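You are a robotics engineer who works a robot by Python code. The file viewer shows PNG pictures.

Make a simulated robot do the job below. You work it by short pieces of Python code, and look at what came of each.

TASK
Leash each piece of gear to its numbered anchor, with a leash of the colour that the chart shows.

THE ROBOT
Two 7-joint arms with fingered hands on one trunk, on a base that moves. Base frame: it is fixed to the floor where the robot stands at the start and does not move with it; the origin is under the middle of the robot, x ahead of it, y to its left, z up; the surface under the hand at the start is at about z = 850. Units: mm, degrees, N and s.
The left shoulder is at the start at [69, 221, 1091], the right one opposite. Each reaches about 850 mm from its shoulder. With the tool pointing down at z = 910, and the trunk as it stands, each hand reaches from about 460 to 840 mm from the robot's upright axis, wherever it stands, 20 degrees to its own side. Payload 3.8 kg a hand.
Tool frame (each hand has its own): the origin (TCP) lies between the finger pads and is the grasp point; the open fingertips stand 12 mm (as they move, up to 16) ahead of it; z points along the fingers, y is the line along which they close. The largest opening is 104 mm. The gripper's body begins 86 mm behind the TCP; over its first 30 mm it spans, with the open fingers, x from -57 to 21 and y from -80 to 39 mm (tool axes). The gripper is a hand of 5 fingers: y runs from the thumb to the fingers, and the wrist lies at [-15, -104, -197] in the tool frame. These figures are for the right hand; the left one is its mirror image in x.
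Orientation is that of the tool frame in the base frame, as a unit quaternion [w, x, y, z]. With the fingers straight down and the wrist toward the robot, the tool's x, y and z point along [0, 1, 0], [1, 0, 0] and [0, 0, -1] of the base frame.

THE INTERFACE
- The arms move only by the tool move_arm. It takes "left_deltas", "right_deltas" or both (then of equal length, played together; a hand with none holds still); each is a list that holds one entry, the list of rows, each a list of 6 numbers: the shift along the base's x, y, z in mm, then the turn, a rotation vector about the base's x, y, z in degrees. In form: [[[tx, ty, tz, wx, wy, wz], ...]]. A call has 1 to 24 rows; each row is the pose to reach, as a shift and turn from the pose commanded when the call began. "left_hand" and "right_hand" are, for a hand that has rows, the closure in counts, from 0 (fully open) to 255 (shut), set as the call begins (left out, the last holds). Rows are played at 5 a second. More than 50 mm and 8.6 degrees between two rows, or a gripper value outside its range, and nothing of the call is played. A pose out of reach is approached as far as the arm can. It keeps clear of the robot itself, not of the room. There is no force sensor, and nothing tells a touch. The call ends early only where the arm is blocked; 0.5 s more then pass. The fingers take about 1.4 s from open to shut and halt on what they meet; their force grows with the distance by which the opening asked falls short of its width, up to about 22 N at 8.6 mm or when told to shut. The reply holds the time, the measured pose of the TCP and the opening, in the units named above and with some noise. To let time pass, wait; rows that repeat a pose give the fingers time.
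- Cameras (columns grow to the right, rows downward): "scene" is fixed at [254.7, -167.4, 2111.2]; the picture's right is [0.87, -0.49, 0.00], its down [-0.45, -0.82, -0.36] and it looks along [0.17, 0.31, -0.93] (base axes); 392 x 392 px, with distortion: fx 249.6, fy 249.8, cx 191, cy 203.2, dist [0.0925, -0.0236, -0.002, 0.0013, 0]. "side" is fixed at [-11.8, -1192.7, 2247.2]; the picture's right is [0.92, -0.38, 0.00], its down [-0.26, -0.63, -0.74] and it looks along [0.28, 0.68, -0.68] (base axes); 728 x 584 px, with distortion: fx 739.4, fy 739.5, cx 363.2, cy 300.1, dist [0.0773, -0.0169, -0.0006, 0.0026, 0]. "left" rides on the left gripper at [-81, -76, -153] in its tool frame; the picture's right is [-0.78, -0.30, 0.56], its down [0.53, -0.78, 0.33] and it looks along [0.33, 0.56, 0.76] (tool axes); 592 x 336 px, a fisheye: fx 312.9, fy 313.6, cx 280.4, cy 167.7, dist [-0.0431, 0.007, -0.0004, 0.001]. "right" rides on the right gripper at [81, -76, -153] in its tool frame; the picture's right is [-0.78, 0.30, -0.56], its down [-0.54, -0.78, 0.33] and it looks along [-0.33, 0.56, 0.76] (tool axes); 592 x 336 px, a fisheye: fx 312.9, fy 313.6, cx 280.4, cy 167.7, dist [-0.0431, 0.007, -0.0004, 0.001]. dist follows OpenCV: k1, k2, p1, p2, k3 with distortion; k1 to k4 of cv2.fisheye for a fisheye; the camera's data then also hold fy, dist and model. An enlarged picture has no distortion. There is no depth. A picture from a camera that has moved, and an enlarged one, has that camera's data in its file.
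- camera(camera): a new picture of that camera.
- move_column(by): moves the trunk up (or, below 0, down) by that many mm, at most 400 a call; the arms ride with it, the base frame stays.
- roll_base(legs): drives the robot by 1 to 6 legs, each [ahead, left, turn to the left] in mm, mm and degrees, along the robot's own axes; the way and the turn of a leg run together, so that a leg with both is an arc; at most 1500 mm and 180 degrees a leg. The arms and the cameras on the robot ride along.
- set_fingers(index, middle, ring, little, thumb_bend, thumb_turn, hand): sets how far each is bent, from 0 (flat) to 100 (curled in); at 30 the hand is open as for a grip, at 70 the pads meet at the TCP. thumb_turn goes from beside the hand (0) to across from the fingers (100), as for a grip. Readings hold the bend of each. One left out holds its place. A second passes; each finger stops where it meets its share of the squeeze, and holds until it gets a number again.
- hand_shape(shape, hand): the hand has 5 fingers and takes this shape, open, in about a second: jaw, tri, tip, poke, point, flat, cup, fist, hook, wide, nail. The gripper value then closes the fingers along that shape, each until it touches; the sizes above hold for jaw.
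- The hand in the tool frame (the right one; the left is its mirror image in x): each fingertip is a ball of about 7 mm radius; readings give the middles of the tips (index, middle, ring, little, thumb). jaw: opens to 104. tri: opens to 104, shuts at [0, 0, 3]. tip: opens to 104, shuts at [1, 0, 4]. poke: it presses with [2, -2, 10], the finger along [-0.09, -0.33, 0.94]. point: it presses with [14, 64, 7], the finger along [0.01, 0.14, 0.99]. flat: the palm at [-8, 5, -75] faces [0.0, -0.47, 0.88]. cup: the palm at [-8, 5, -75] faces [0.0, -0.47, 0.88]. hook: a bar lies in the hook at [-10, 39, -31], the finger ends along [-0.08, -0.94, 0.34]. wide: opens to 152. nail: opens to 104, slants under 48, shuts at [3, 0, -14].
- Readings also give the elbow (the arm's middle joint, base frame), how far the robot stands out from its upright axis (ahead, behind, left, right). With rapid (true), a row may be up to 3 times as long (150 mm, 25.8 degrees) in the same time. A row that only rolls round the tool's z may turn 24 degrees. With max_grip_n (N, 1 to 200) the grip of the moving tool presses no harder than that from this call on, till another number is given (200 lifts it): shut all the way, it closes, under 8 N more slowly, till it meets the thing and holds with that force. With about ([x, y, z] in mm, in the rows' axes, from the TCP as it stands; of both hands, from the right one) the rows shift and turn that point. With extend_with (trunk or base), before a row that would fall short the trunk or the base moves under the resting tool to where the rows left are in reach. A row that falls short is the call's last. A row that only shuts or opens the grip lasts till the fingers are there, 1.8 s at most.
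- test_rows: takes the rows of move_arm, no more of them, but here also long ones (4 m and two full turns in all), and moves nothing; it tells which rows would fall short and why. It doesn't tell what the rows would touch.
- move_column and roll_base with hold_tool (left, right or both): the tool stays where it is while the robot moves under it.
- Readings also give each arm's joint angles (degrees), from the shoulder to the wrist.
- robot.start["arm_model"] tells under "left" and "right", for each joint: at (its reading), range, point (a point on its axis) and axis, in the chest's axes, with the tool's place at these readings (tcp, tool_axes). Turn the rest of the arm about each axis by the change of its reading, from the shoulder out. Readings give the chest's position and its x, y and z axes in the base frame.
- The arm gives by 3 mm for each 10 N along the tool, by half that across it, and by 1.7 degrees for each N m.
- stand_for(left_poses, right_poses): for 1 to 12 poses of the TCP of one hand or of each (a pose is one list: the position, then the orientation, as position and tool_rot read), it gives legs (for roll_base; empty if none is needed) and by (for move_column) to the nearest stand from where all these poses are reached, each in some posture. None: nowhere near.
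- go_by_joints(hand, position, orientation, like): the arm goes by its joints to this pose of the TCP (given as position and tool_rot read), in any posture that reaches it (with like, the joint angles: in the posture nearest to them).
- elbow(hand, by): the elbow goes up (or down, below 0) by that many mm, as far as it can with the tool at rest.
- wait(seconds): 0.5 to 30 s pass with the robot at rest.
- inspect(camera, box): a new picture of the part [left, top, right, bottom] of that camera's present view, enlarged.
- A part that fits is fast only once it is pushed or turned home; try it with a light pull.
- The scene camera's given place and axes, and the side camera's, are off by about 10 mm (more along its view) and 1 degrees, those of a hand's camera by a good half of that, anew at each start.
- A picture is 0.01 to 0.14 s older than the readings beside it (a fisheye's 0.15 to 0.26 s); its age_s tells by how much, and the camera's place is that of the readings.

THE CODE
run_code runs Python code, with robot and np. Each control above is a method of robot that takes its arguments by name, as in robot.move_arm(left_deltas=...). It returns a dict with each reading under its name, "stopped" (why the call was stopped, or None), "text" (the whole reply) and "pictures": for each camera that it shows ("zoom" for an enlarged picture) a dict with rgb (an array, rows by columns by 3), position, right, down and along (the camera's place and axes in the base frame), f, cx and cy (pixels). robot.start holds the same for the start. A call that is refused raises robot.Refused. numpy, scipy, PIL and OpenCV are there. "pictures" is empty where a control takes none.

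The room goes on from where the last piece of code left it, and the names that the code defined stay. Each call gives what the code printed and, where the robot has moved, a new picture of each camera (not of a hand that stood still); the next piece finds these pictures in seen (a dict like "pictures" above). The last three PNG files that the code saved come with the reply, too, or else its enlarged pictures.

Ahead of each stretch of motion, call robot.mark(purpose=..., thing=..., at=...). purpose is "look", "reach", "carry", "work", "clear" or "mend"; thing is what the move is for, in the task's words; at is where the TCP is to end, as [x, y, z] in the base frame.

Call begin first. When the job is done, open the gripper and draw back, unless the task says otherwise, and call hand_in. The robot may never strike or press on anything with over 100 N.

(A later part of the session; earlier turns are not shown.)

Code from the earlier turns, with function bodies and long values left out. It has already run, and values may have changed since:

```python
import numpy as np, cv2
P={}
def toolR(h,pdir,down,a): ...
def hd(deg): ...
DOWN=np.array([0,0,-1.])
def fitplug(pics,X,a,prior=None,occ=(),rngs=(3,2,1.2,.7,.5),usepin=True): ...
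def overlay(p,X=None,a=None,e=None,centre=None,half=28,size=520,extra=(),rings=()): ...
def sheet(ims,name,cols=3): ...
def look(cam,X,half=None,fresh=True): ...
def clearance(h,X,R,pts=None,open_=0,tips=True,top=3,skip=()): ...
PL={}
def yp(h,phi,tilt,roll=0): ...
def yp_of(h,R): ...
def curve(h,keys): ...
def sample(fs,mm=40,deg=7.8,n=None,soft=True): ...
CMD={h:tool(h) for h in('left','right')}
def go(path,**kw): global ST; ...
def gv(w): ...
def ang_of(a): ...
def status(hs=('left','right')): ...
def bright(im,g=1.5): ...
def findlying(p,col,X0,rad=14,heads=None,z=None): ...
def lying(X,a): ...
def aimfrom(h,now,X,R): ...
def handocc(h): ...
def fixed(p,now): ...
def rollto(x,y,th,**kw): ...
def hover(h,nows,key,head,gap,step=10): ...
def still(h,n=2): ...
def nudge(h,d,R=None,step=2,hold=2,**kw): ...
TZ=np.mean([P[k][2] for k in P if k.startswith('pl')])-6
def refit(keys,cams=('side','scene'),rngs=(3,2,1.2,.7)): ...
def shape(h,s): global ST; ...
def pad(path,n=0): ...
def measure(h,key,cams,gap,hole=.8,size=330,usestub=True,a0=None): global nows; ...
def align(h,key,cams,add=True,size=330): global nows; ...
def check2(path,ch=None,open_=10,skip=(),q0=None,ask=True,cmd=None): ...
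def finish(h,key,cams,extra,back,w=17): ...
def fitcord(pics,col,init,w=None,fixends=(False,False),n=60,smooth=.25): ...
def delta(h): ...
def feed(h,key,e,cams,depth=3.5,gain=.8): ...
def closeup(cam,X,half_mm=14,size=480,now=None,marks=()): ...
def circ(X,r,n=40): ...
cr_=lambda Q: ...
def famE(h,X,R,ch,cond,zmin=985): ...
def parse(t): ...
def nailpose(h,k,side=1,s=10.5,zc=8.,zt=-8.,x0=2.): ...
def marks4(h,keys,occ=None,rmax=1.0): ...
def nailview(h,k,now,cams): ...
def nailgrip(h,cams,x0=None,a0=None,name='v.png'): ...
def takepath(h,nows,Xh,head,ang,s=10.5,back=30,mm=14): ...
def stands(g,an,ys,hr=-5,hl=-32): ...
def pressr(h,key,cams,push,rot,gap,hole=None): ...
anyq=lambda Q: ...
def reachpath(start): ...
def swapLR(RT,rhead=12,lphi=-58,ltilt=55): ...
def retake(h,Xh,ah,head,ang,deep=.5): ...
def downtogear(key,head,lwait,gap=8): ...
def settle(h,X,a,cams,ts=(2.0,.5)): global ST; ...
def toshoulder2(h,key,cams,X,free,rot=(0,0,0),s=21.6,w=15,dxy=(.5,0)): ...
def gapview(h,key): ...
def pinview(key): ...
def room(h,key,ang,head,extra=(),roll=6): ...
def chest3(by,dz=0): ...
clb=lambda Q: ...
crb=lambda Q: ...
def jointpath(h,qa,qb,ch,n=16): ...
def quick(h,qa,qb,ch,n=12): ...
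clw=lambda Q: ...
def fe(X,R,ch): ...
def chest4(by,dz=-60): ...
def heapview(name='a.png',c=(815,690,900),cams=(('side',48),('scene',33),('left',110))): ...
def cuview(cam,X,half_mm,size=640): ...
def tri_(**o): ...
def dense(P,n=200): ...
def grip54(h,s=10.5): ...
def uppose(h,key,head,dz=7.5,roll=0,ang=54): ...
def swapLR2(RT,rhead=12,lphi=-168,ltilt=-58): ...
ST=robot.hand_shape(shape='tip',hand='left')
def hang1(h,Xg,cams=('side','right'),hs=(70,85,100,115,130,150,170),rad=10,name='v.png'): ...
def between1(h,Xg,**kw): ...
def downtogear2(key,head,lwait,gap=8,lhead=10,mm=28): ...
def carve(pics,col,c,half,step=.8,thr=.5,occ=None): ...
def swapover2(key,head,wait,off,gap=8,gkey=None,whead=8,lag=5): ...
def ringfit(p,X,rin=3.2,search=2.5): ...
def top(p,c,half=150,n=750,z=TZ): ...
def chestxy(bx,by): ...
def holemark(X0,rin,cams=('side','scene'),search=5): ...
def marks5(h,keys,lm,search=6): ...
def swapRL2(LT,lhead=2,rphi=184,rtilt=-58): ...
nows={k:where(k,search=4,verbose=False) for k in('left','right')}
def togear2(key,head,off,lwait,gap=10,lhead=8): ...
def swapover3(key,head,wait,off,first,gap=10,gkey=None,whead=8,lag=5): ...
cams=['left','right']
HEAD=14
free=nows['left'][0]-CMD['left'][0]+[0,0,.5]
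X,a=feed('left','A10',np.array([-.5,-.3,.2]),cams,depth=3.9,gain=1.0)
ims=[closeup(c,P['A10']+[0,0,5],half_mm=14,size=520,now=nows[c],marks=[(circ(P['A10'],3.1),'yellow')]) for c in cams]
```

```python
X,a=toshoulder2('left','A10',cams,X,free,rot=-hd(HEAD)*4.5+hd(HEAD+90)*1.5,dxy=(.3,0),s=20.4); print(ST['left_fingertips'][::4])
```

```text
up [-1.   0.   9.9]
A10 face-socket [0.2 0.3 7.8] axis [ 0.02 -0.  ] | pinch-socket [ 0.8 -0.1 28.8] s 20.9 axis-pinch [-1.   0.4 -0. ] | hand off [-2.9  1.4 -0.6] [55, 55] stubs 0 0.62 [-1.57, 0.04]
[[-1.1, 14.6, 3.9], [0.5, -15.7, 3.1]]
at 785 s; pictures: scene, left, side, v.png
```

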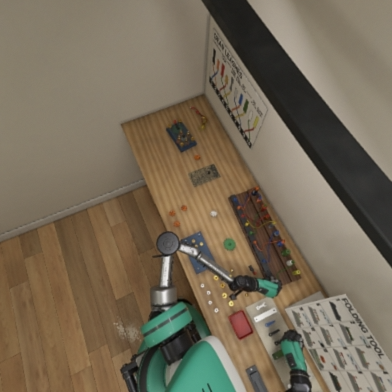

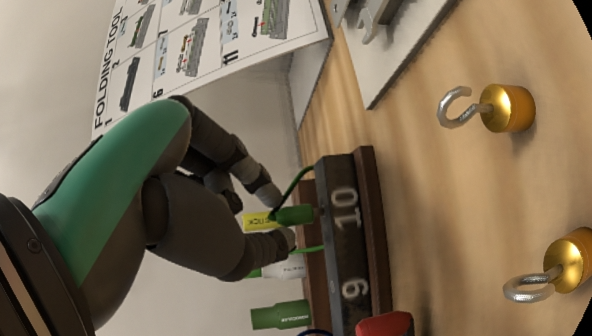

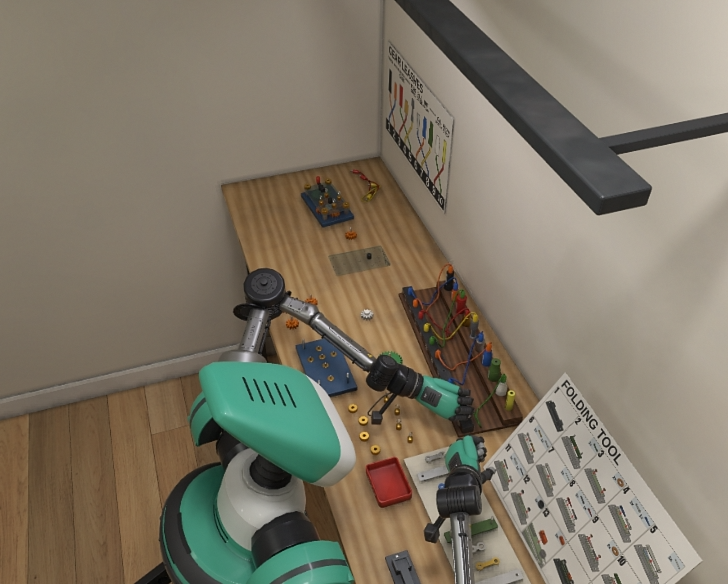

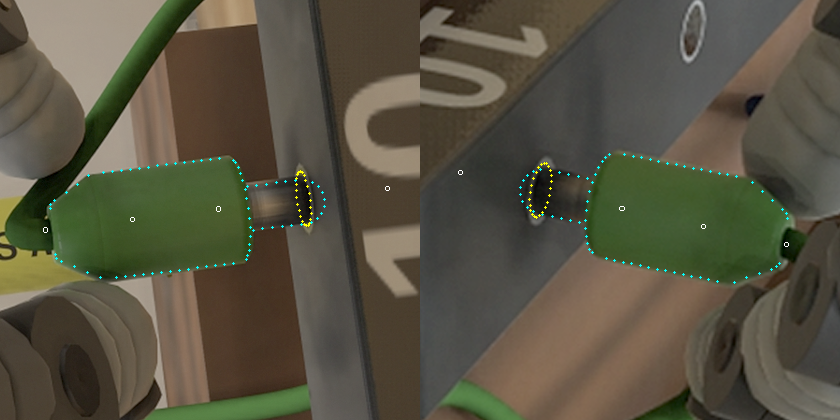

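```python
nudge('left',np.array([-1.2,.3,-.3]),hold=2)
X,a=measure('left','A10',cams,7.8,size=420,a0=a); s=np.dot(X-measure.m,a)
if np.linalg.norm((X-s*a-measure.m)[:2]-[.3,0])<1.1 and 19.5<s<21.6:
    go({'left':still('left',1)},left_hand=255,max_grip_n=10); C0=CMD['left'][0].copy()
    X,a=measure('left','A10',cams,7.8,size=420,a0=a); print(ST['left_fingertips'][::4],ST['left_grip_width'])
```

```text
A10 face-socket [0.3 0.3 7.9] axis [ 0.026 -0.   ] | pinch-socket [-0.4 -0.  28.9] s 21.1 axis-pinch [0.2 0.3 0. ] | hand off [-3.   1.2 -0.2] [55, 55] stubs 0 0.61 [-2.39, 0.04]
A10 face-socket [0.  0.2 7.8] axis [ 0.015 -0.009] | pinch-socket [-1.1  0.5 29. ] s 21.3 axis-pinch [ 0.8 -0.1  0. ] | hand off [-3.6  1.7 -0.1] [47, 42] stubs 0 0.53 [-2.14, 0.03]
[[-0.6, 8.4, 4.0], [1.3, -10.2, 3.0]] 2.6
at 786 s; pictures: scene, left, side, v.png
```

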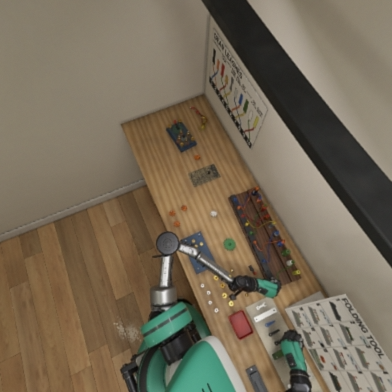

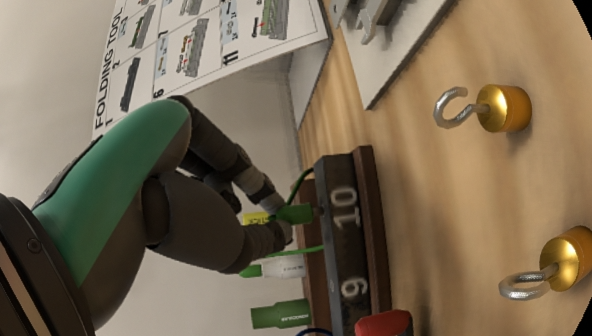

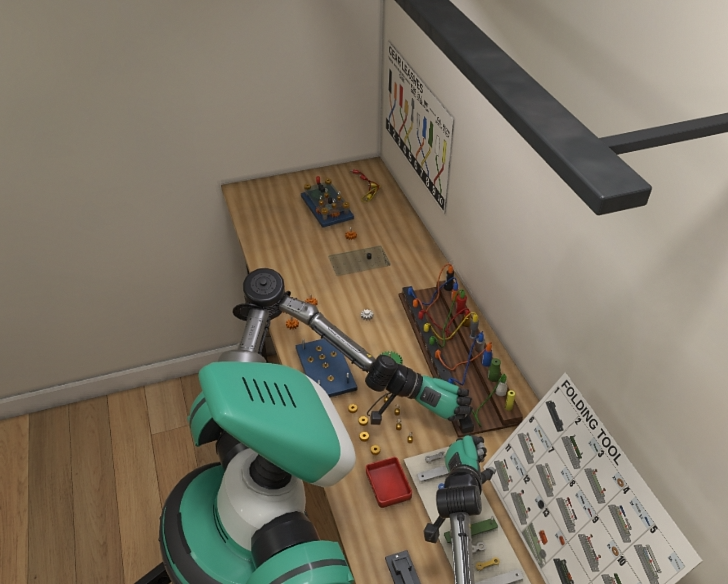

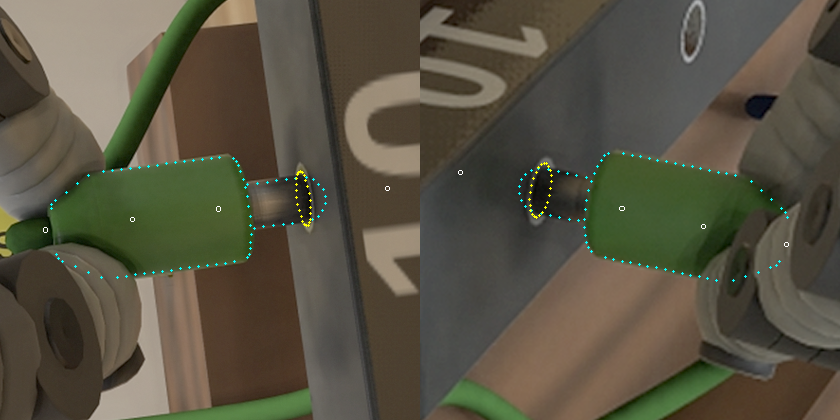

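```python
X,a=pressr('left','A10',cams,(.8,.6,-7.5),(0,0,0),4.5)
```

```text
A10 face-socket [ 0.5 -0.1  4.8] axis [-0.025  0.01 ] | pinch-socket [-0.3  0.5 25.4] s 20.5 axis-pinch [ 1.3 -0.7 -0. ] | hand off [-3.6  1.1  3.7] [46, 39] stubs 0 0.54 [-1.9, 0.05]
[[-1.2, 9.4, 4.9], [2.0, -8.9, 1.6]] 1.4 [ 0.8  0.6 -7.5]
at 788 s; pictures: scene, left, side, v.png
```

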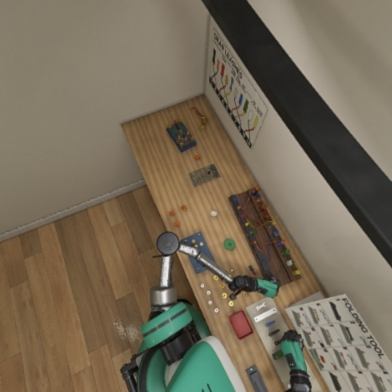

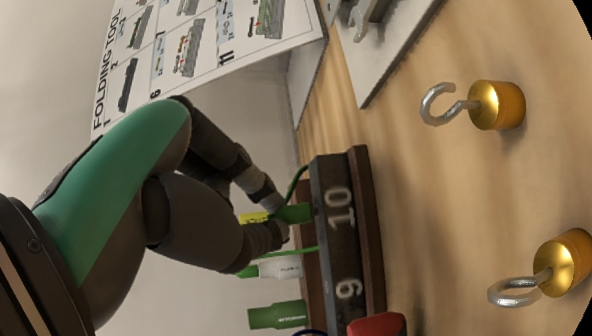

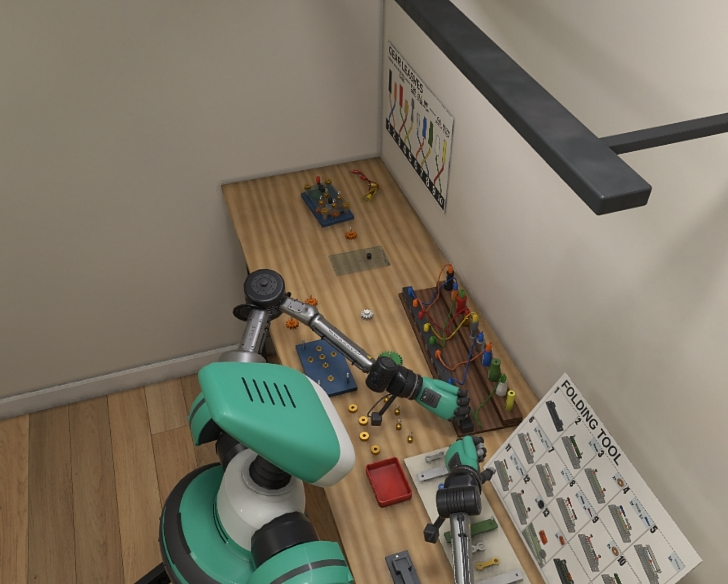

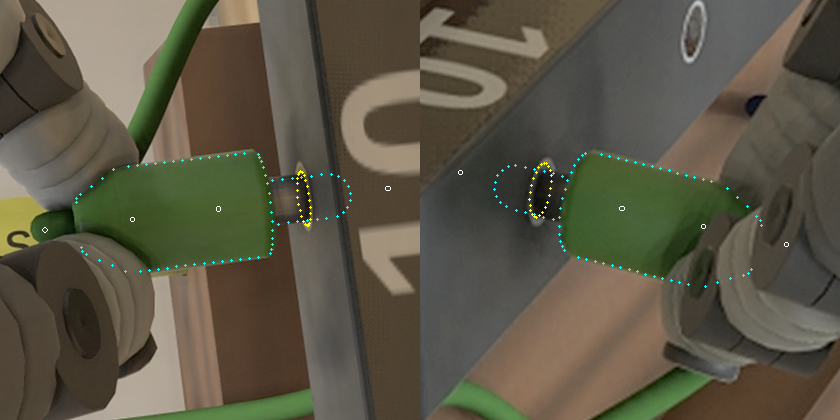

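```python
X,a=pressr('left','A10',cams,(-.3,.8,-6.3),(0,0,0),.5)
```

```text
A10 face-socket [0.1 0.1 0.4] axis [-0.019 -0.008] | pinch-socket [-0.2  0.7 20. ] s 19.5 axis-pinch [ 0.7 -0.4 -0. ] | hand off [-3.3  0.5  4.6] [44, 37] stubs 0 0.71 [-0.72, -0.04]
[[-1.2, 9.4, 4.9], [1.7, -7.8, 2.2]] 1.5 [  0.5   1.4 -13.8]
at 789 s; pictures: scene, left, side, v.png
```

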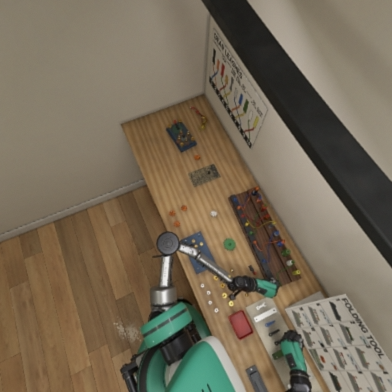

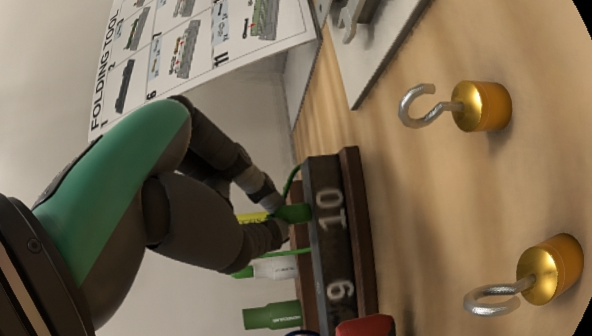

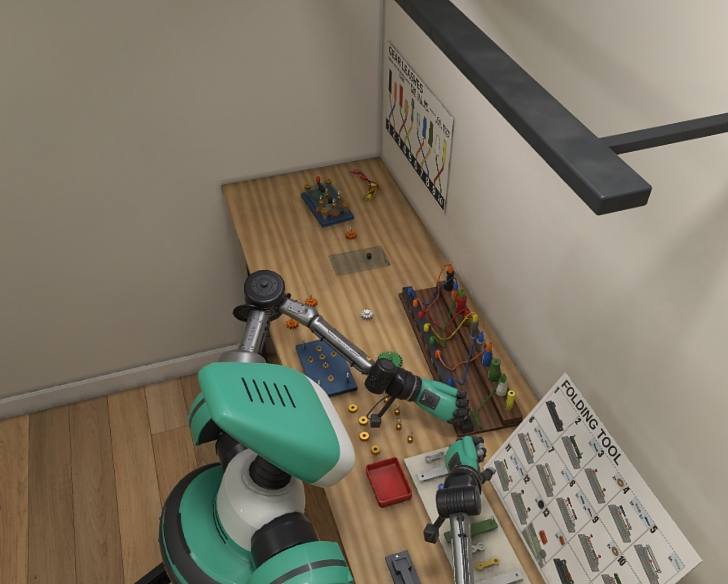

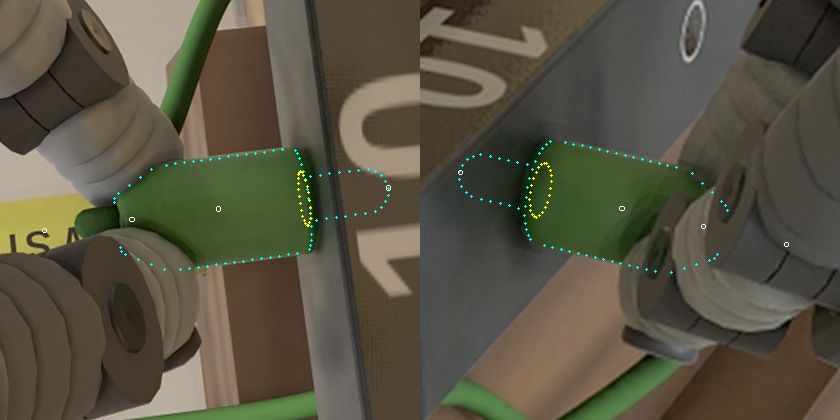

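```python
X,a=finish('left','A10',cams,1.5,(-.2,-1.0,6.0),w=17)
ims=[closeup(c,P['A10']+[0,0,4],half_mm=16,size=520,now=nows[c],marks=[(circ(P['A10'],6),'yellow')]) for c in cams]; sheet(ims,'a.png',2)
c=(805,700); ps=look('side',np.array([*c,855.])); pc=look('scene',np.array([*c,855.]))
sheet([top(ps,c,half=110,n=800,z=TZ+4),top(pc,c,half=110,n=800,z=TZ+4)],'b.png',2)
```

```text
A10 face-socket [0.4 0.2 0.6] axis [0.019 0.021] | pinch-socket [-0.6  0.8 19.9] s 19.3 axis-pinch [ 0.6 -1.  -0. ] | hand off [-3.4  1.6 -1.4] [55, 48] stubs 0 0.7 [0.99, -0.01]
at 791 s; pictures: scene, left, side, v.png, a.png, b.png
```

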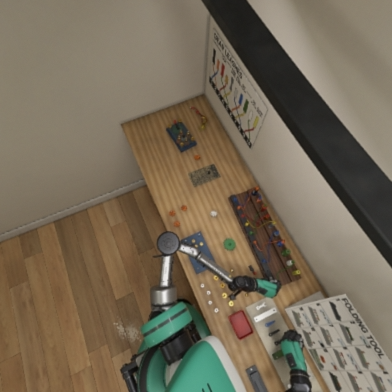

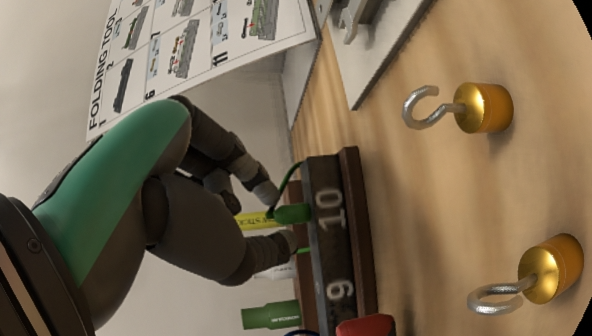

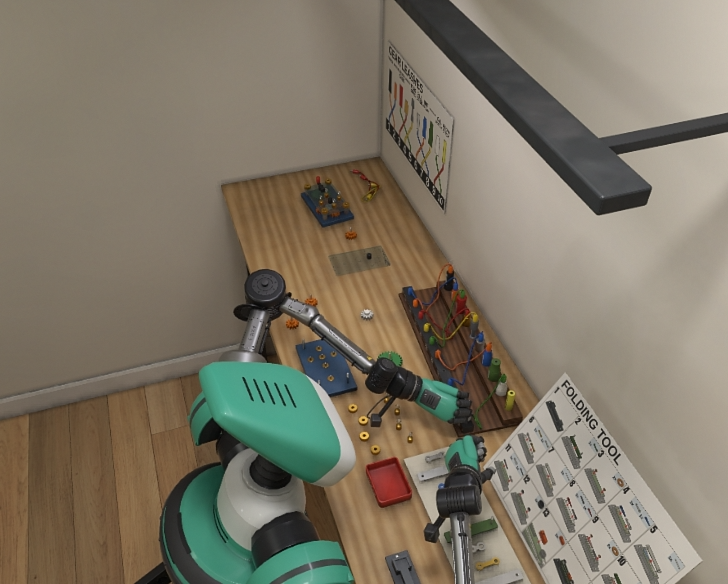

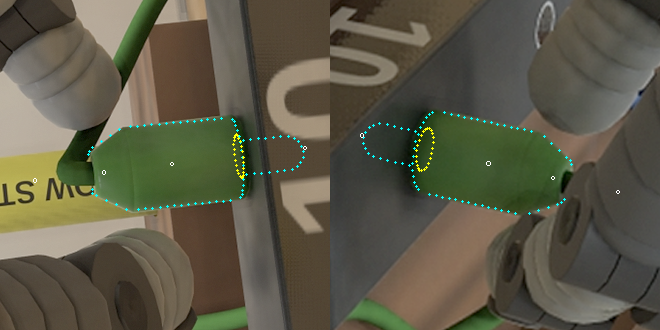

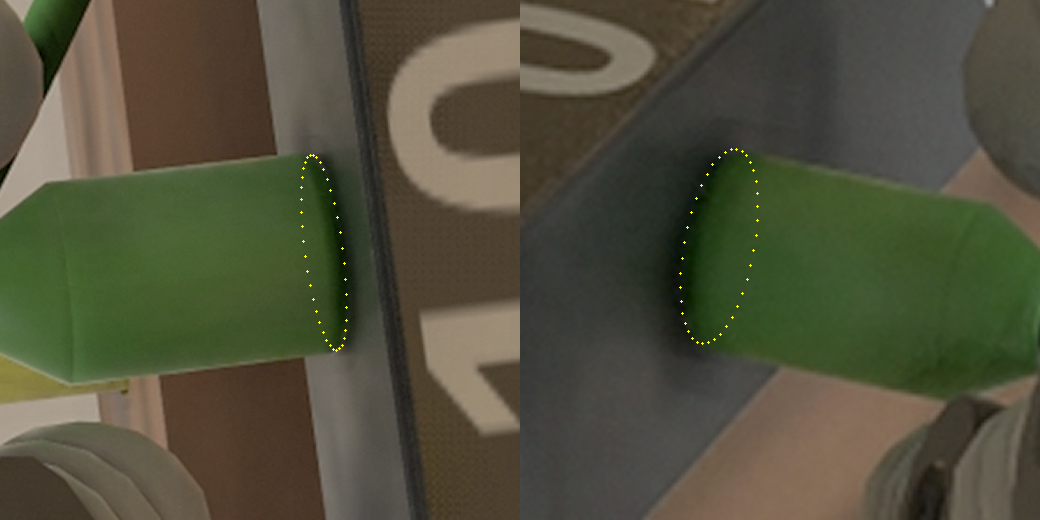

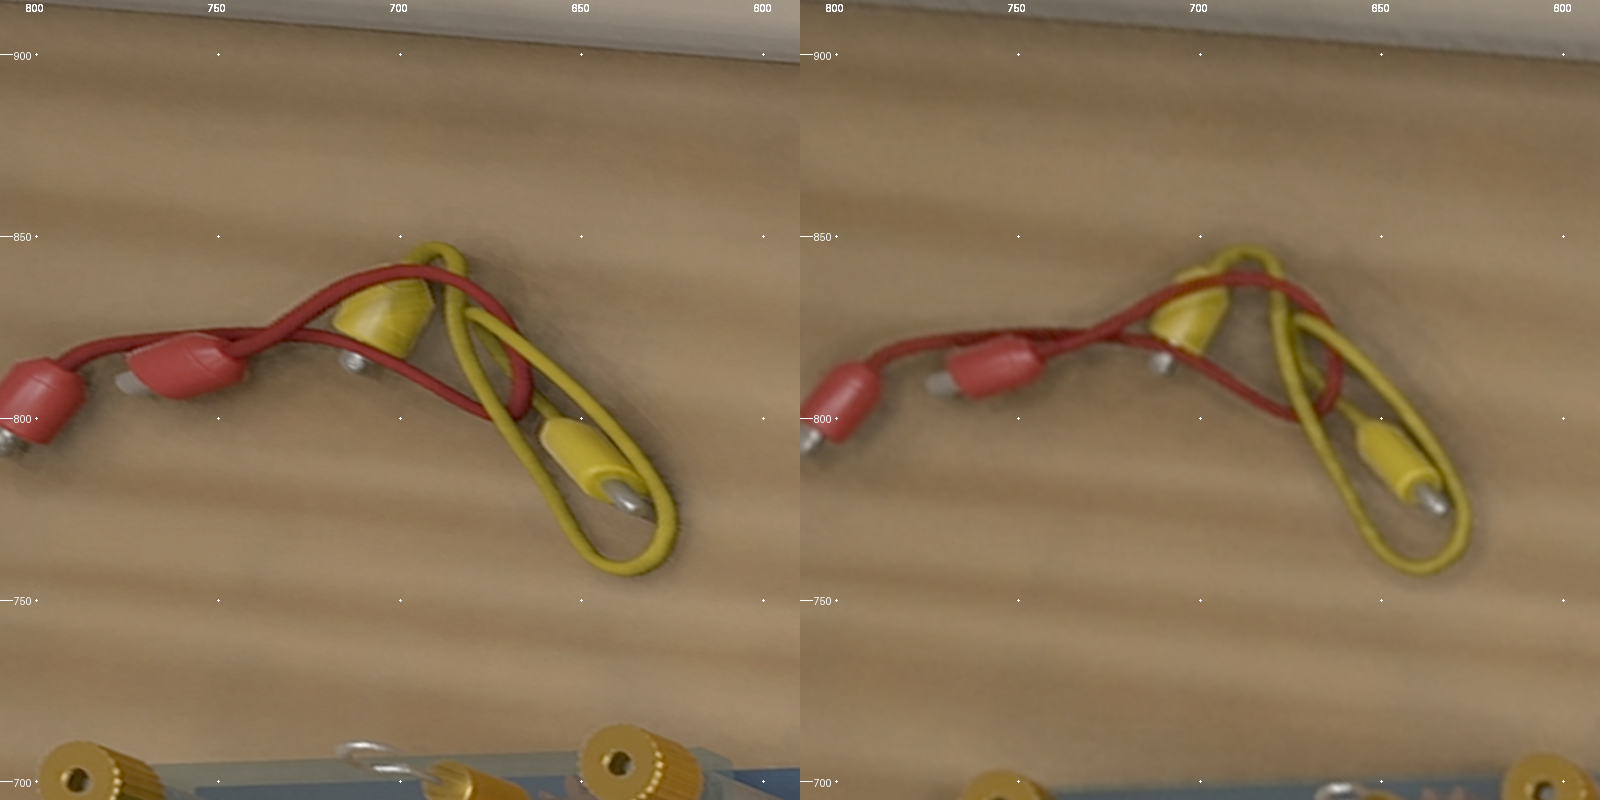

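```python
for k,col,X0,hs in(('R2a','red',(796,802),range(115,160,4)),('R2b','red',(811,768),range(85,120,4)),('Y2a','yellow',(781,643),range(-160,-120,4)),('Y2b','yellow',(821,707),range(135,175,4))):
    X,a,s=findlying(pc,col,X0,rad=8,heads=hs); PL[k]=(X,a); print(k,X.round(1),ang_of(a),s)
refit(['R2a','R2b','Y2a','Y2b'])
ims=[]
for c in('side','scene'):
    p=look(c,np.array([812,765,855.])); 
    for k in('R2a','R2b'): ims.append(bright(overlay(p,*PL[k],half=40,size=420)))
sheet(ims,'v.png',4)
Xn,Rn=nailpose('left','R2b',-1,zc=7.5,zt=-14.6,x0=2.8,s=9.5); print(Xn.round(1),np.round(yp_of('left',Rn),1),clearance('left',Xn,Rn,open_=12,skip=('table',)))
for by in(280,340,400,450):
    c4=chest4(by); print(by,[fe(X,R,c4) for X,R in((Xn,Rn),(np.array([825,700,950.]),yp('left',-72,8)),(np.array([815,650,1100.]),yp('left',-62,28)),(np.array([790,620,1210.]),yp('left',-56,42)))])
```

```text
R2a [797.  803.  854.9] 135.0 0.48
R2b [811.  763.  854.9] 109.0 0.59
Y2a [781.  638.  854.9] -136.0 0.59
Y2b [820.  705.  854.9] 151.0 0.5
R2a [796.8 803.4 854.9] 135.5 [70, 75] 0.32
R2b [810.6 762.9 855. ] 108.7 [53, 67] 0.53
Y2a [780.8 638.3 854.4] -137.7 [50, 55] 0.48
Y2b [820.2 706.  854.8] 145.9 [52, 58] 0.5
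[812.8 756.5 841.8] [-71.3   0. ] [(33.9, 'mech', 'flange'), (51.8, 'left wall', 'litMCP'), (54.2, 'back wall', 'indexPIP')]
280 [(15, [-51, 130, 51, 57, 99, -46, 26]), (15, [-49, 132, 69, 54, 96, -60, 26]), (15, [-46, 132, 91, 54, 90, -72, 44]), (15, [-37, 132, 91, 57, 93, -73, 59])]
340 [(16, [-47, 131, 50, 68, 90, -47, 40]), (15, [-48, 132, 70, 65, 90, -61, 38]), (15, [-45, 132, 89, 64, 88, -71, 55]), (14, [-37, 133, 91, 65, 90, -73, 69])]
400 [(15, [-49, 132, 56, 75, 81, -52, 51]), (14, [-52, 133, 78, 71, 82, -66, 48]), (12, [-44, 135, 87, 70, 86, -71, 64]), (11, [-37, 136, 92, 70, 87, -73, 78])]
450 [(13, [-53, 133, 63, 79, 74, -58, 58]), (10, [-53, 137, 81, 74, 78, -68, 55]), (8, [-46, 139, 91, 73, 82, -74, 71]), (7, [-36, 140, 92, 73, 85, -74, 84])]
at 791 s; pictures: v.png
```

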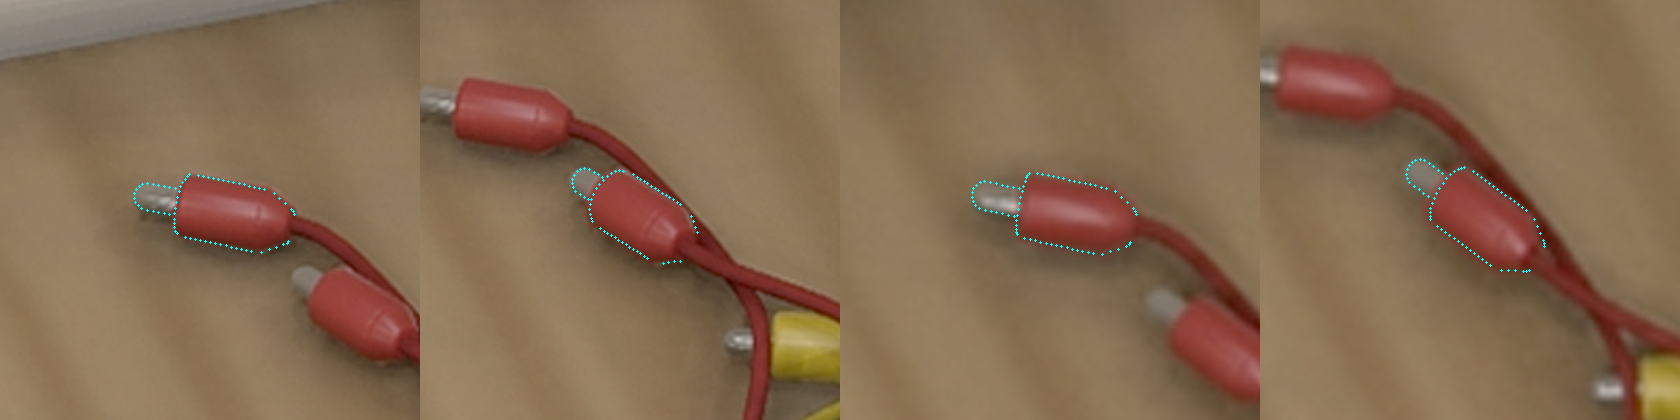

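```python
def uppose2(h,key,head,dz,ang):
    R=toolR(h,DOWN,hd(head),ang); return P[key]+[0,0,dz]-R@[0,0,3.3],R
for by in(-380,-420,-460):
    c4=chest4(by); print(by,'G10',[famE('right',*uppose('right','G10',hh,z,r),c4,cr_)[:3] for hh,z,r in((4,30,0),(4,15,8))],'A9',[fe(*uppose2('left','A9',hh,14,-45),c4) for hh in(-45,-35,-25)])
for hh in(-4,4,12): print('G10',hh,room('right','G10',54,hh))
for hh in(-50,-42,-35,-25,-15): print('A9',hh,room('left','A9',-45,hh,roll=0))
print('A7 mirrored',[(hh,room('left','A7',54,hh)[1]) for hh in(0,14,24)])
L0,Rl0=CMD['left']; b=ST['robot x, y, heading']; Lw=np.array([b[0]+700,b[1]+450,1035.])
p=sample({'left':curve('left',[(0,L0,Rl0,-165),(.07,L0+[-5,0,16],Rl0),(.2,L0+[-20,10,66],Rl0),(.55,np.array([650,-130,1025.]),(-128,-30)),(1,Lw,(-74,0))])},mm=40); check2(p,open_=4,skip=('pA10',))
```

```text
-380 G10 [(47, [115, 24, -89, 86, 73, -36, -39], [415, -692, 1060]), (50, [112, 27, -90, 89, 69, -27, -32], [411, -707, 1046])] A9 [(14, [-29, 127, 44, 130, 42, -58, 155]), (15, [-49, 126, 66, 129, 41, -78, 155]), (9, [-53, 132, 70, 127, 43, -90, 163])]
-420 G10 [(40, [115, 17, -88, 80, 70, -37, -37], [421, -696, 1060]), (43, [112, 20, -90, 83, 66, -28, -29], [419, -712, 1046])] A9 [(14, [-46, 112, 62, 130, 40, -61, 139]), (14, [-38, 121, 53, 130, 41, -70, 154]), (13, [-49, 125, 65, 129, 42, -85, 159])]
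-460 G10 [(32, [117, 9, -92, 73, 72, -35, -35], [421, -697, 1071]), (35, [112, 12, -90, 77, 64, -29, -28], [423, -715, 1046])] A9 [(15, [-37, 106, 52, 129, 42, -55, 134]), (14, [-24, 118, 37, 130, 42, -62, 153]), (15, [-51, 116, 67, 129, 39, -81, 153])]
G10 -4 [(17.4, 'pG9', 'indexDIP'), (16.0, 'pG9', 'indexDIP'), (21.4, 'pG9', 'indexDIP'), (20.3, 'pG9', 'indexDIP')]
G10 4 [(20.6, 'pG9', 'indexDIP'), (19.3, 'pG9', 'indexDIP'), (24.1, 'pG9', 'indexDIP'), (21.8, 'pG9', 'indextip')]
G10 12 [(23.8, 'pG9', 'indextip'), (21.6, 'pG9', 'indextip'), (25.2, 'pG9', 'indextip'), (22.5, 'pG9', 'indextip')]
A9 -50 [(-0.4, 'pA8', 'ringPIP'), (-0.4, 'pA8', 'ringPIP'), (0.7, 'pA8', 'ringPIP'), (1.3, 'pA8', 'ringPIP')]
A9 -42 [(2.2, 'pA8', 'midPIP'), (2.2, 'pA8', 'midPIP'), (6.0, 'pA8', 'midPIP'), (6.9, 'pA8', 'midPIP')]
A9 -35 [(4.3, 'pA8', 'midPIP'), (4.3, 'pA8', 'midPIP'), (7.7, 'pA8', 'midPIP'), (8.5, 'pA8', 'midPIP')]
A9 -25 [(8.8, 'crank', 'litDIP'), (7.5, 'pA8', 'indexDIP'), (10.9, 'pA8', 'indexDIP'), (9.0, 'pA8', 'indexDIP')]
A9 -15 [(8.7, 'crank', 'litDIP'), (8.3, 'pA8', 'indexDIP'), (11.7, 'pA8', 'indexDIP'), (9.6, 'pA8', 'indexDIP')]
A7 mirrored [(0, (7.4, 'pA8', 'indexDIP')), (14, (-0.8, 'pA8', 'indexm')), (24, (-3.9, 'pA8', 'indexm'))]
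left 17 rows; margin 12 at 16 err 0.0 step 13 end q [-35, 135, 58, 50, 102, -68, 17] elbow [316.0, 10.0, 1144.0] clear ((39.9, 'bar', 'thumbIP'), 0) body 132
between arms ((114.2, 'indexMCP', 'indexPIP'), 1)
robot: every row is in reach
at 791 s; pictures: scene, side
```

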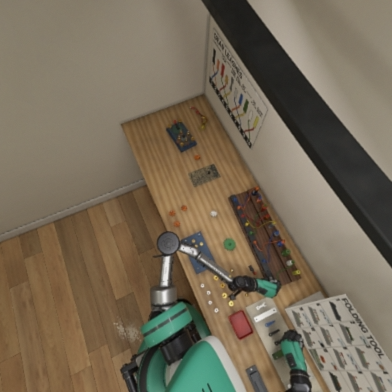

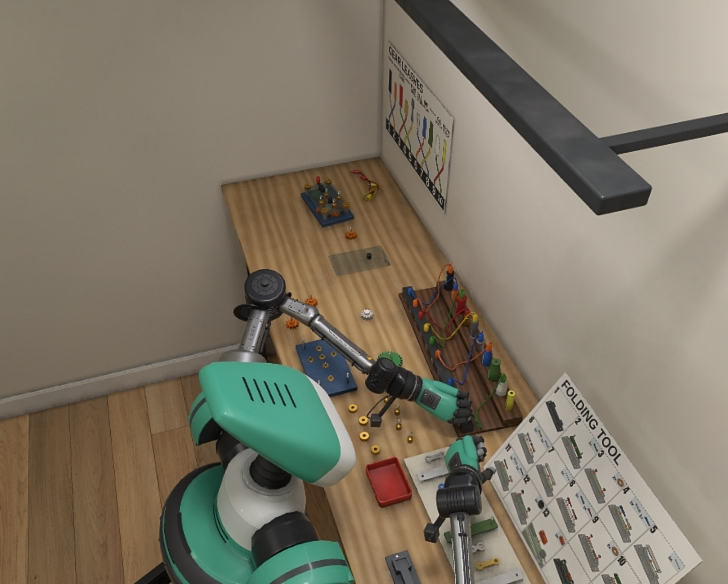

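```python
robot.mark(purpose='clear',thing='green leash plug',at=Lw.round(0).tolist())
if go(p):
    COL='red'
    robot.mark(purpose='reach',thing='red leash',at=[813,757,842])
    rollto(90,272,0); shape('left','nail')
status()
sheet([closeup(cam,np.array((812,735,857),float),half_mm=85,size=640) for cam in('side','scene','left')],'a.png',3)
```

```text
base [90.5, 274.3, -0.6] stopped None
left cmd [ 796.7  714.5 1035. ] read off [-1.6  4.7  1.1] [-0.  -0.3  0.2] cam off [-2.7  6.6  0. ] [ 0.2 -0.2  0.3] w 94.6 q [-32, 135, 53, 52, 105, -66, 17] elbow [368, 684, 1149]
right cmd [610.4 188.7 990. ] read off [0.6 4.1 3.5] [-0.6 -0.1 -0.2] cam off [1.8 4.5 3. ] [-0.6 -0.2 -0.1] w 19.4 q [109, 68, -71, 132, 84, -46, -44] elbow [321, -205, 1031]
at 802 s; pictures: scene, right, left, side, a.png
```

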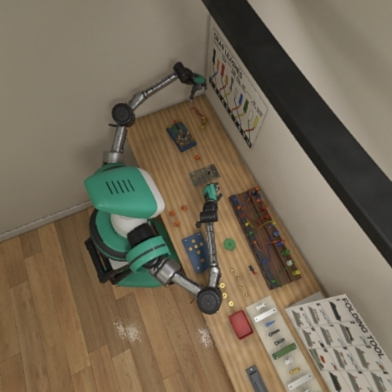

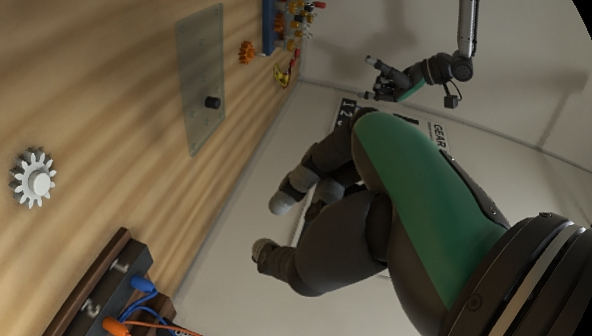

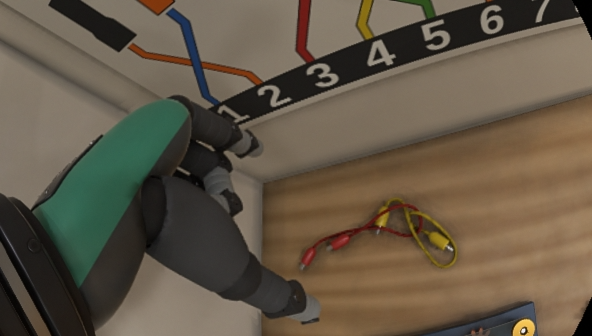

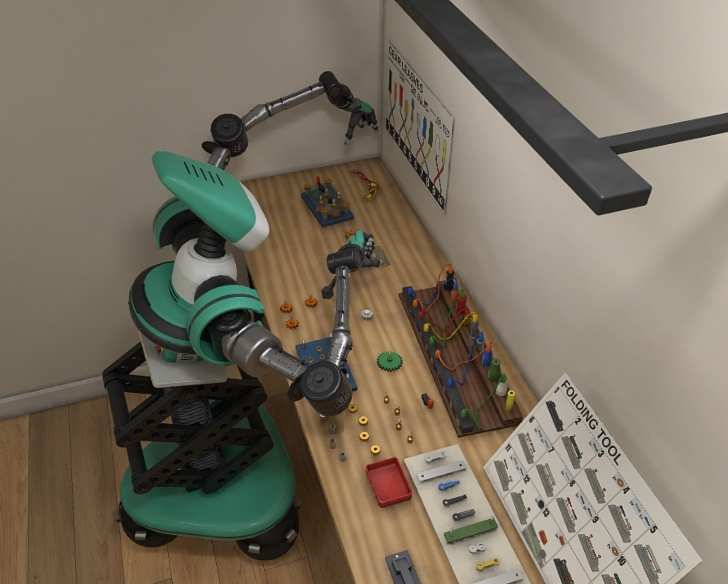

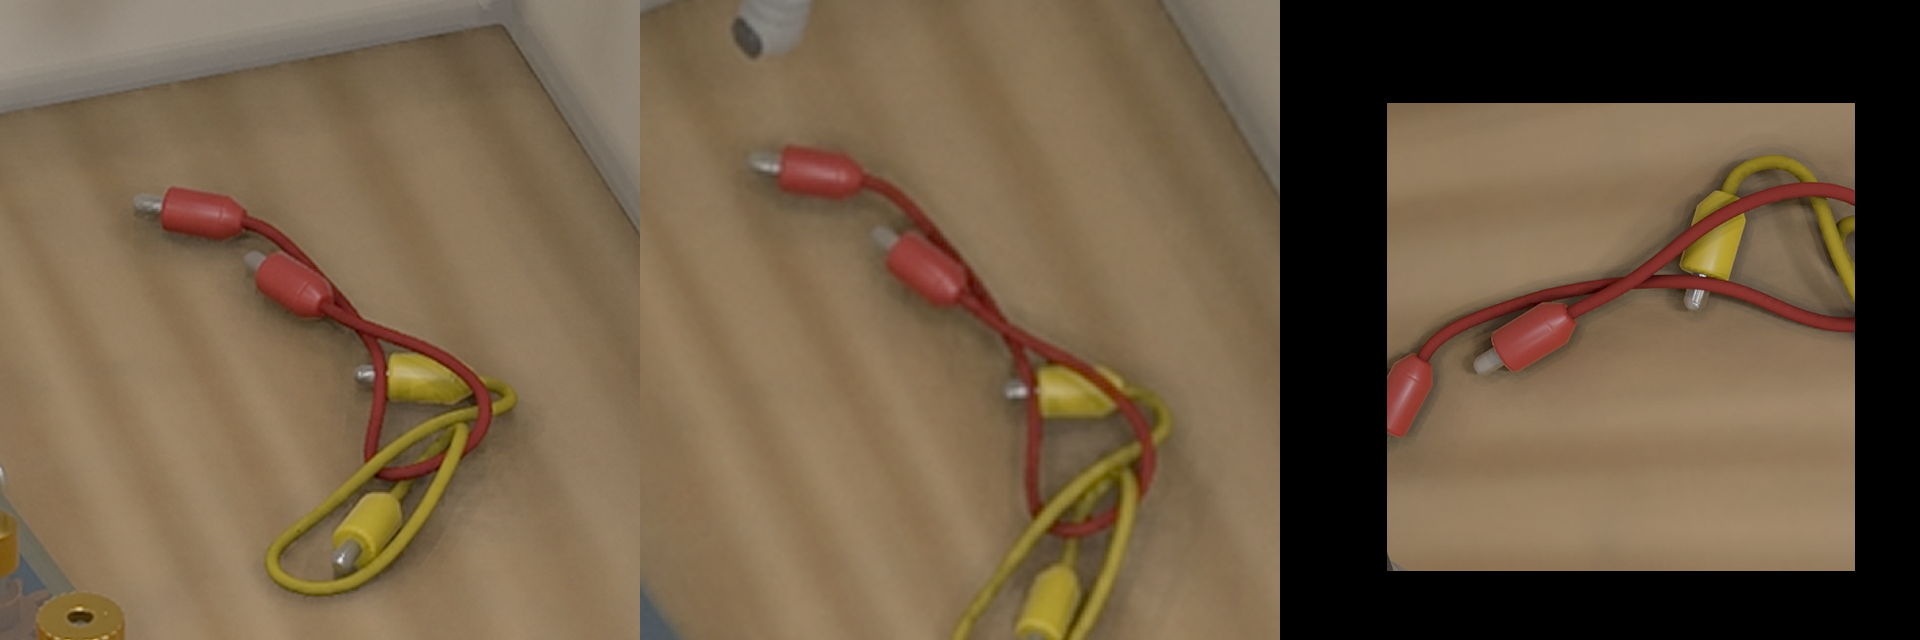

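```python
now=marks4('left',['R2a','R2b','Y2a','Y2b']); p=fixed(look('left',np.array([815,755,853.]),half=45),now)
X,a=PL['R2b']; pics=[p,look('side',X),look('scene',X)]
X2,a2,info=fitplug(pics,X,a,rngs=(2,1.2,.7,.5)); print(X2.round(1),a2.round(3),ang_of(a2),info['n'],round(info['rms'],2))
cord=fitcord(pics,'red',[(812.5,787,854),(818,777,851.5),(821,765,851),(823,750,851),(823,735,852),(821,720,856)])
for c_ in cord[::5]: print(c_.round(1),'s',round((X2-c_)@a2,1),'lat',round((c_-X2)@np.cross(a2,[0,0,1]),1))
im=top(p,(815,755),half=45,n=720,z=TZ+3); im.save('a.png')
```

```text
left located: off command [-1.4  6.2 -0.3] [ 0.08 -0.27  0.28] | camera place moved by [ 1.16 -0.44 -0.32 -0.09 -0.11  0.02] | marks 3 [0.25 0.48 0.57]
[810.5 763.6 854.3] [-0.305  0.952 -0.017] 107.8 [70, 53, 69] 0.51
[809.9 790.9 854.7] s -26.2 lat 7.7
[816.7 785.6 854.1] s -19.1 lat 12.7
[821.2 777.4 850.8] s -9.9 lat 14.4
[823.9 768.6 846.7] s -0.9 lat 14.3
[825.4 761.8 843.2] s 6.0 lat 13.7
[826.1 758.7 841.8] s 9.2 lat 13.4
[826.2 756.7 842.4] s 11.2 lat 12.8
[825.6 752.2 844.7] s 15.3 lat 10.9
[824.5 744.1 848.1] s 22.7 lat 7.4
[823.2 734.5 852. ] s 31.5 lat 3.2
[821.9 725.8 855.6] s 39.5 lat -0.7
[821.  720.4 858.3] s 44.4 lat -3.1
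at 809 s; pictures: a.png
```

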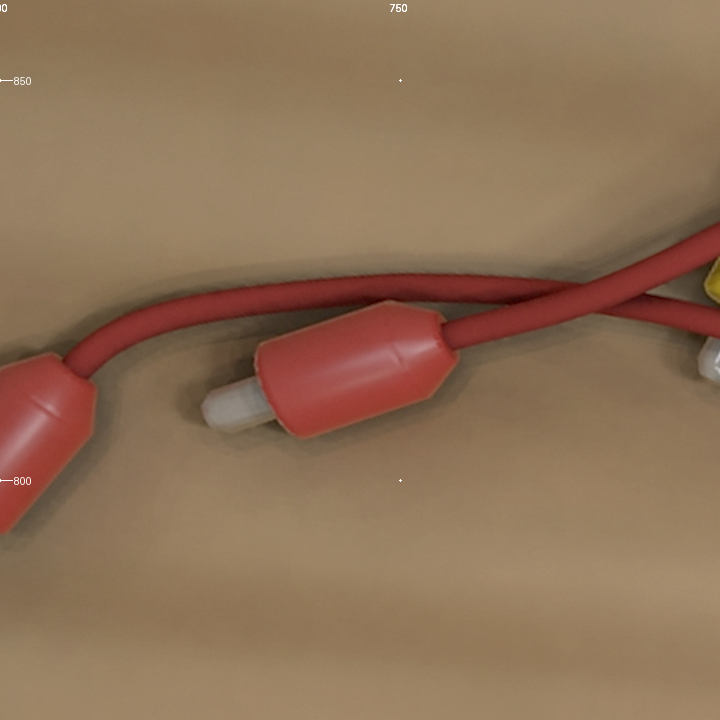

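```python
PL['R2b']=(np.array([810.55,763.3,854.9]),hd(108.2)); Xp,an=PL['R2b']; lat=np.cross(an,[0,0,1])
Xn,Rn=nailpose('left','R2b',-1,zc=7.8,zt=-14.6,x0=2.8,s=9.5)
pre=Xn+an*21.5-lat*9+[0,0,27]; off=np.array([-1.5,5.5,0.])
p=pad(sample({'left':curve('left',[(0,*CMD['left'],-74),(.7,pre-off+[0,-4,45],Rn),(1,pre-off,Rn)])},mm=34),2); check2(p,open_=14)
go(p,left_hand=gv(24)); status(('left',))
now=marks4('left',['R2b','Y2a','Y2b','R2a']); nailview('left','R2b',now,['left','side','scene'])
```

```text
left 9 rows; margin 12 at 0 err 0.0 step 3 end q [-46, 126, 51, 59, 99, -49, 23] elbow [368.0, 716.0, 1088.0] clear ((27.2, 'table', 'thumbIP'), 6) body 217
between arms ((395.6, 'upper', 'indexMCP'), 0)
robot: every row is in reach
left cmd [798.9 769.  869.1] read off [-3.   4.5 -1.8] [-0.   0.2  0.3] cam off [-3.7  5.1 -1.6] [0.1 0.1 0.2] w 23.5 q [-43, 126, 47, 60, 101, -48, 22] elbow [364, 718, 1092]
left located: off command [-2.7  5.1 -2.6] [0.08 0.1  0.21] | camera place moved by [ 0.95 -0.02 -0.91 -0.03  0.03  0.06] | marks 3 [0.31 0.26 0.16]
[[-2.2, 18.2, -14.6], [-2.6, -20.6, -15.0]] 23.5 height [32.2 32.7] along [-12.6 -12.1] across [  7.9 -30.9]
at 813 s; pictures: scene, left, side, v.png
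```

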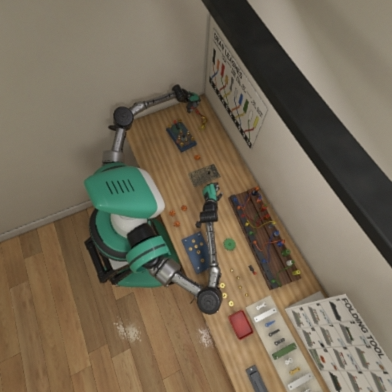

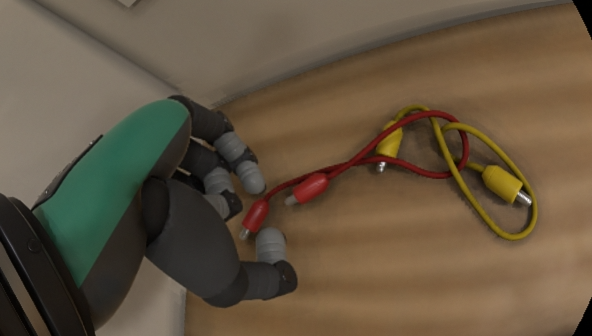

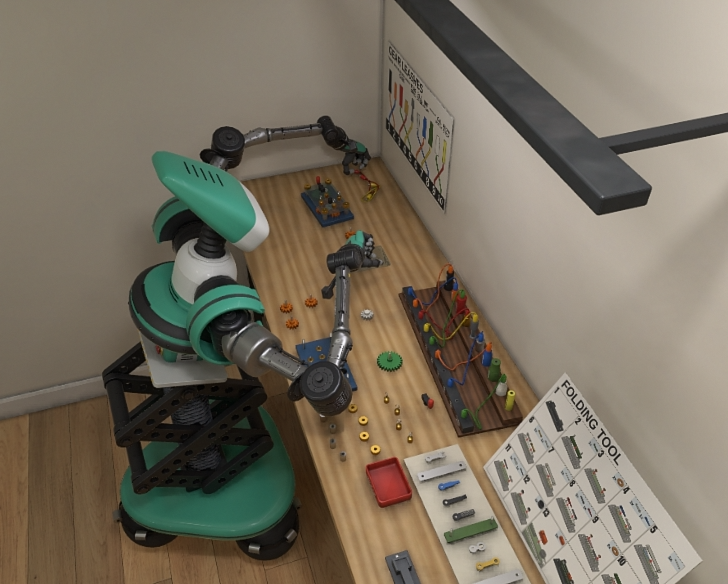

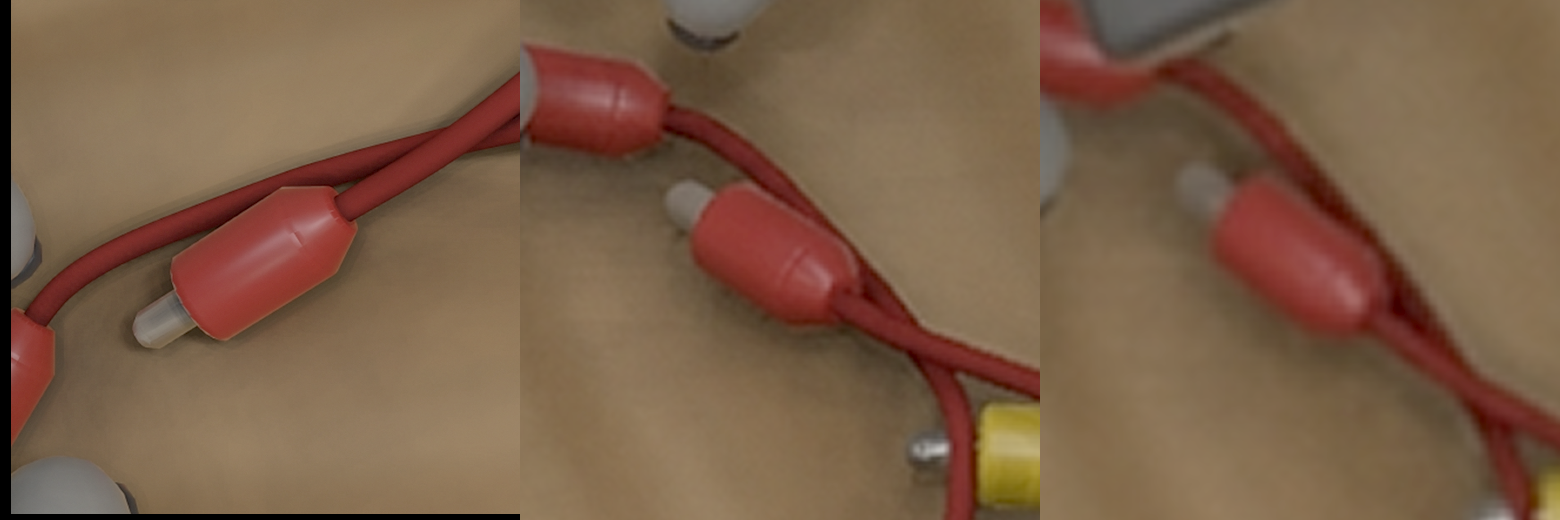

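```python
t=np.array(ST['left_fingertips'])[[0,4]]
def tipat(s,l,h):
    m=Xp-s*an+l*lat; m[2]=TZ+h; return aimfrom('left',now,m-Rn@t[0],Rn)
k=[(0,*CMD['left'],-72),(.3,*tipat(-12.3,9.4,13)),(.44,*tipat(-12,9.8,8.2)),(.68,*tipat(-6,17,7.7)),(.82,*tipat(1,20.5,7.6)),(1,*tipat(9.8,19.8,7.6))]
p=pad(sample({'left':curve('left',k)},mm=6),2); check2(p,open_=12,skip=('table',),ask=False)
go(p)
now=marks4('left',['Y2a','Y2b']); nailview('left','R2b',now,['left','side','scene'])
q=fixed(look('left',Xp-6*an),now); X,a,info=fitplug([q],*PL['R2b'],prior=lying,rngs=(4,3,2,1.2,.7),occ=handocc('left')); print(X.round(1),ang_of(a),info['n'],round(info['rms'],2))
tw=now[0]+np.array(ST['left_fingertips'])[[0,4]]@now[1].T; print(((X-tw)@a).round(1),((tw-X)@np.cross(a,[0,0,1])).round(1))
```

```text
left 12 rows; margin 16 at 9 err 0.0 step 2 end q [-49, 131, 48, 55, 102, -45, 24] elbow [388.0, 700.0, 1084.0] clear ((32.2, 'mech', 'flange'), 4) body 247
between arms ((394.7, 'upper', 'indexMCP'), 9)
left located: off command [-2.   6.6  0.3] [-0.17 -0.28  0.46] | camera place moved by [ 0.85 -0.23  0.49 -0.04  0.02  0.08] | marks 2 [0.22 0.25]
[[-1.3, 20.4, -14.7], [-2.6, -20.6, -15.0]] 24.5 height [10.7 10.8] along [7.5 8.9] across [ 23.1 -17.9]
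[810.8 764.3 854.9] 108.1 [63] 0.72
[8.3 9.9] [ 22.5 -18.5]
at 816 s; pictures: scene, left, side, v.png
```

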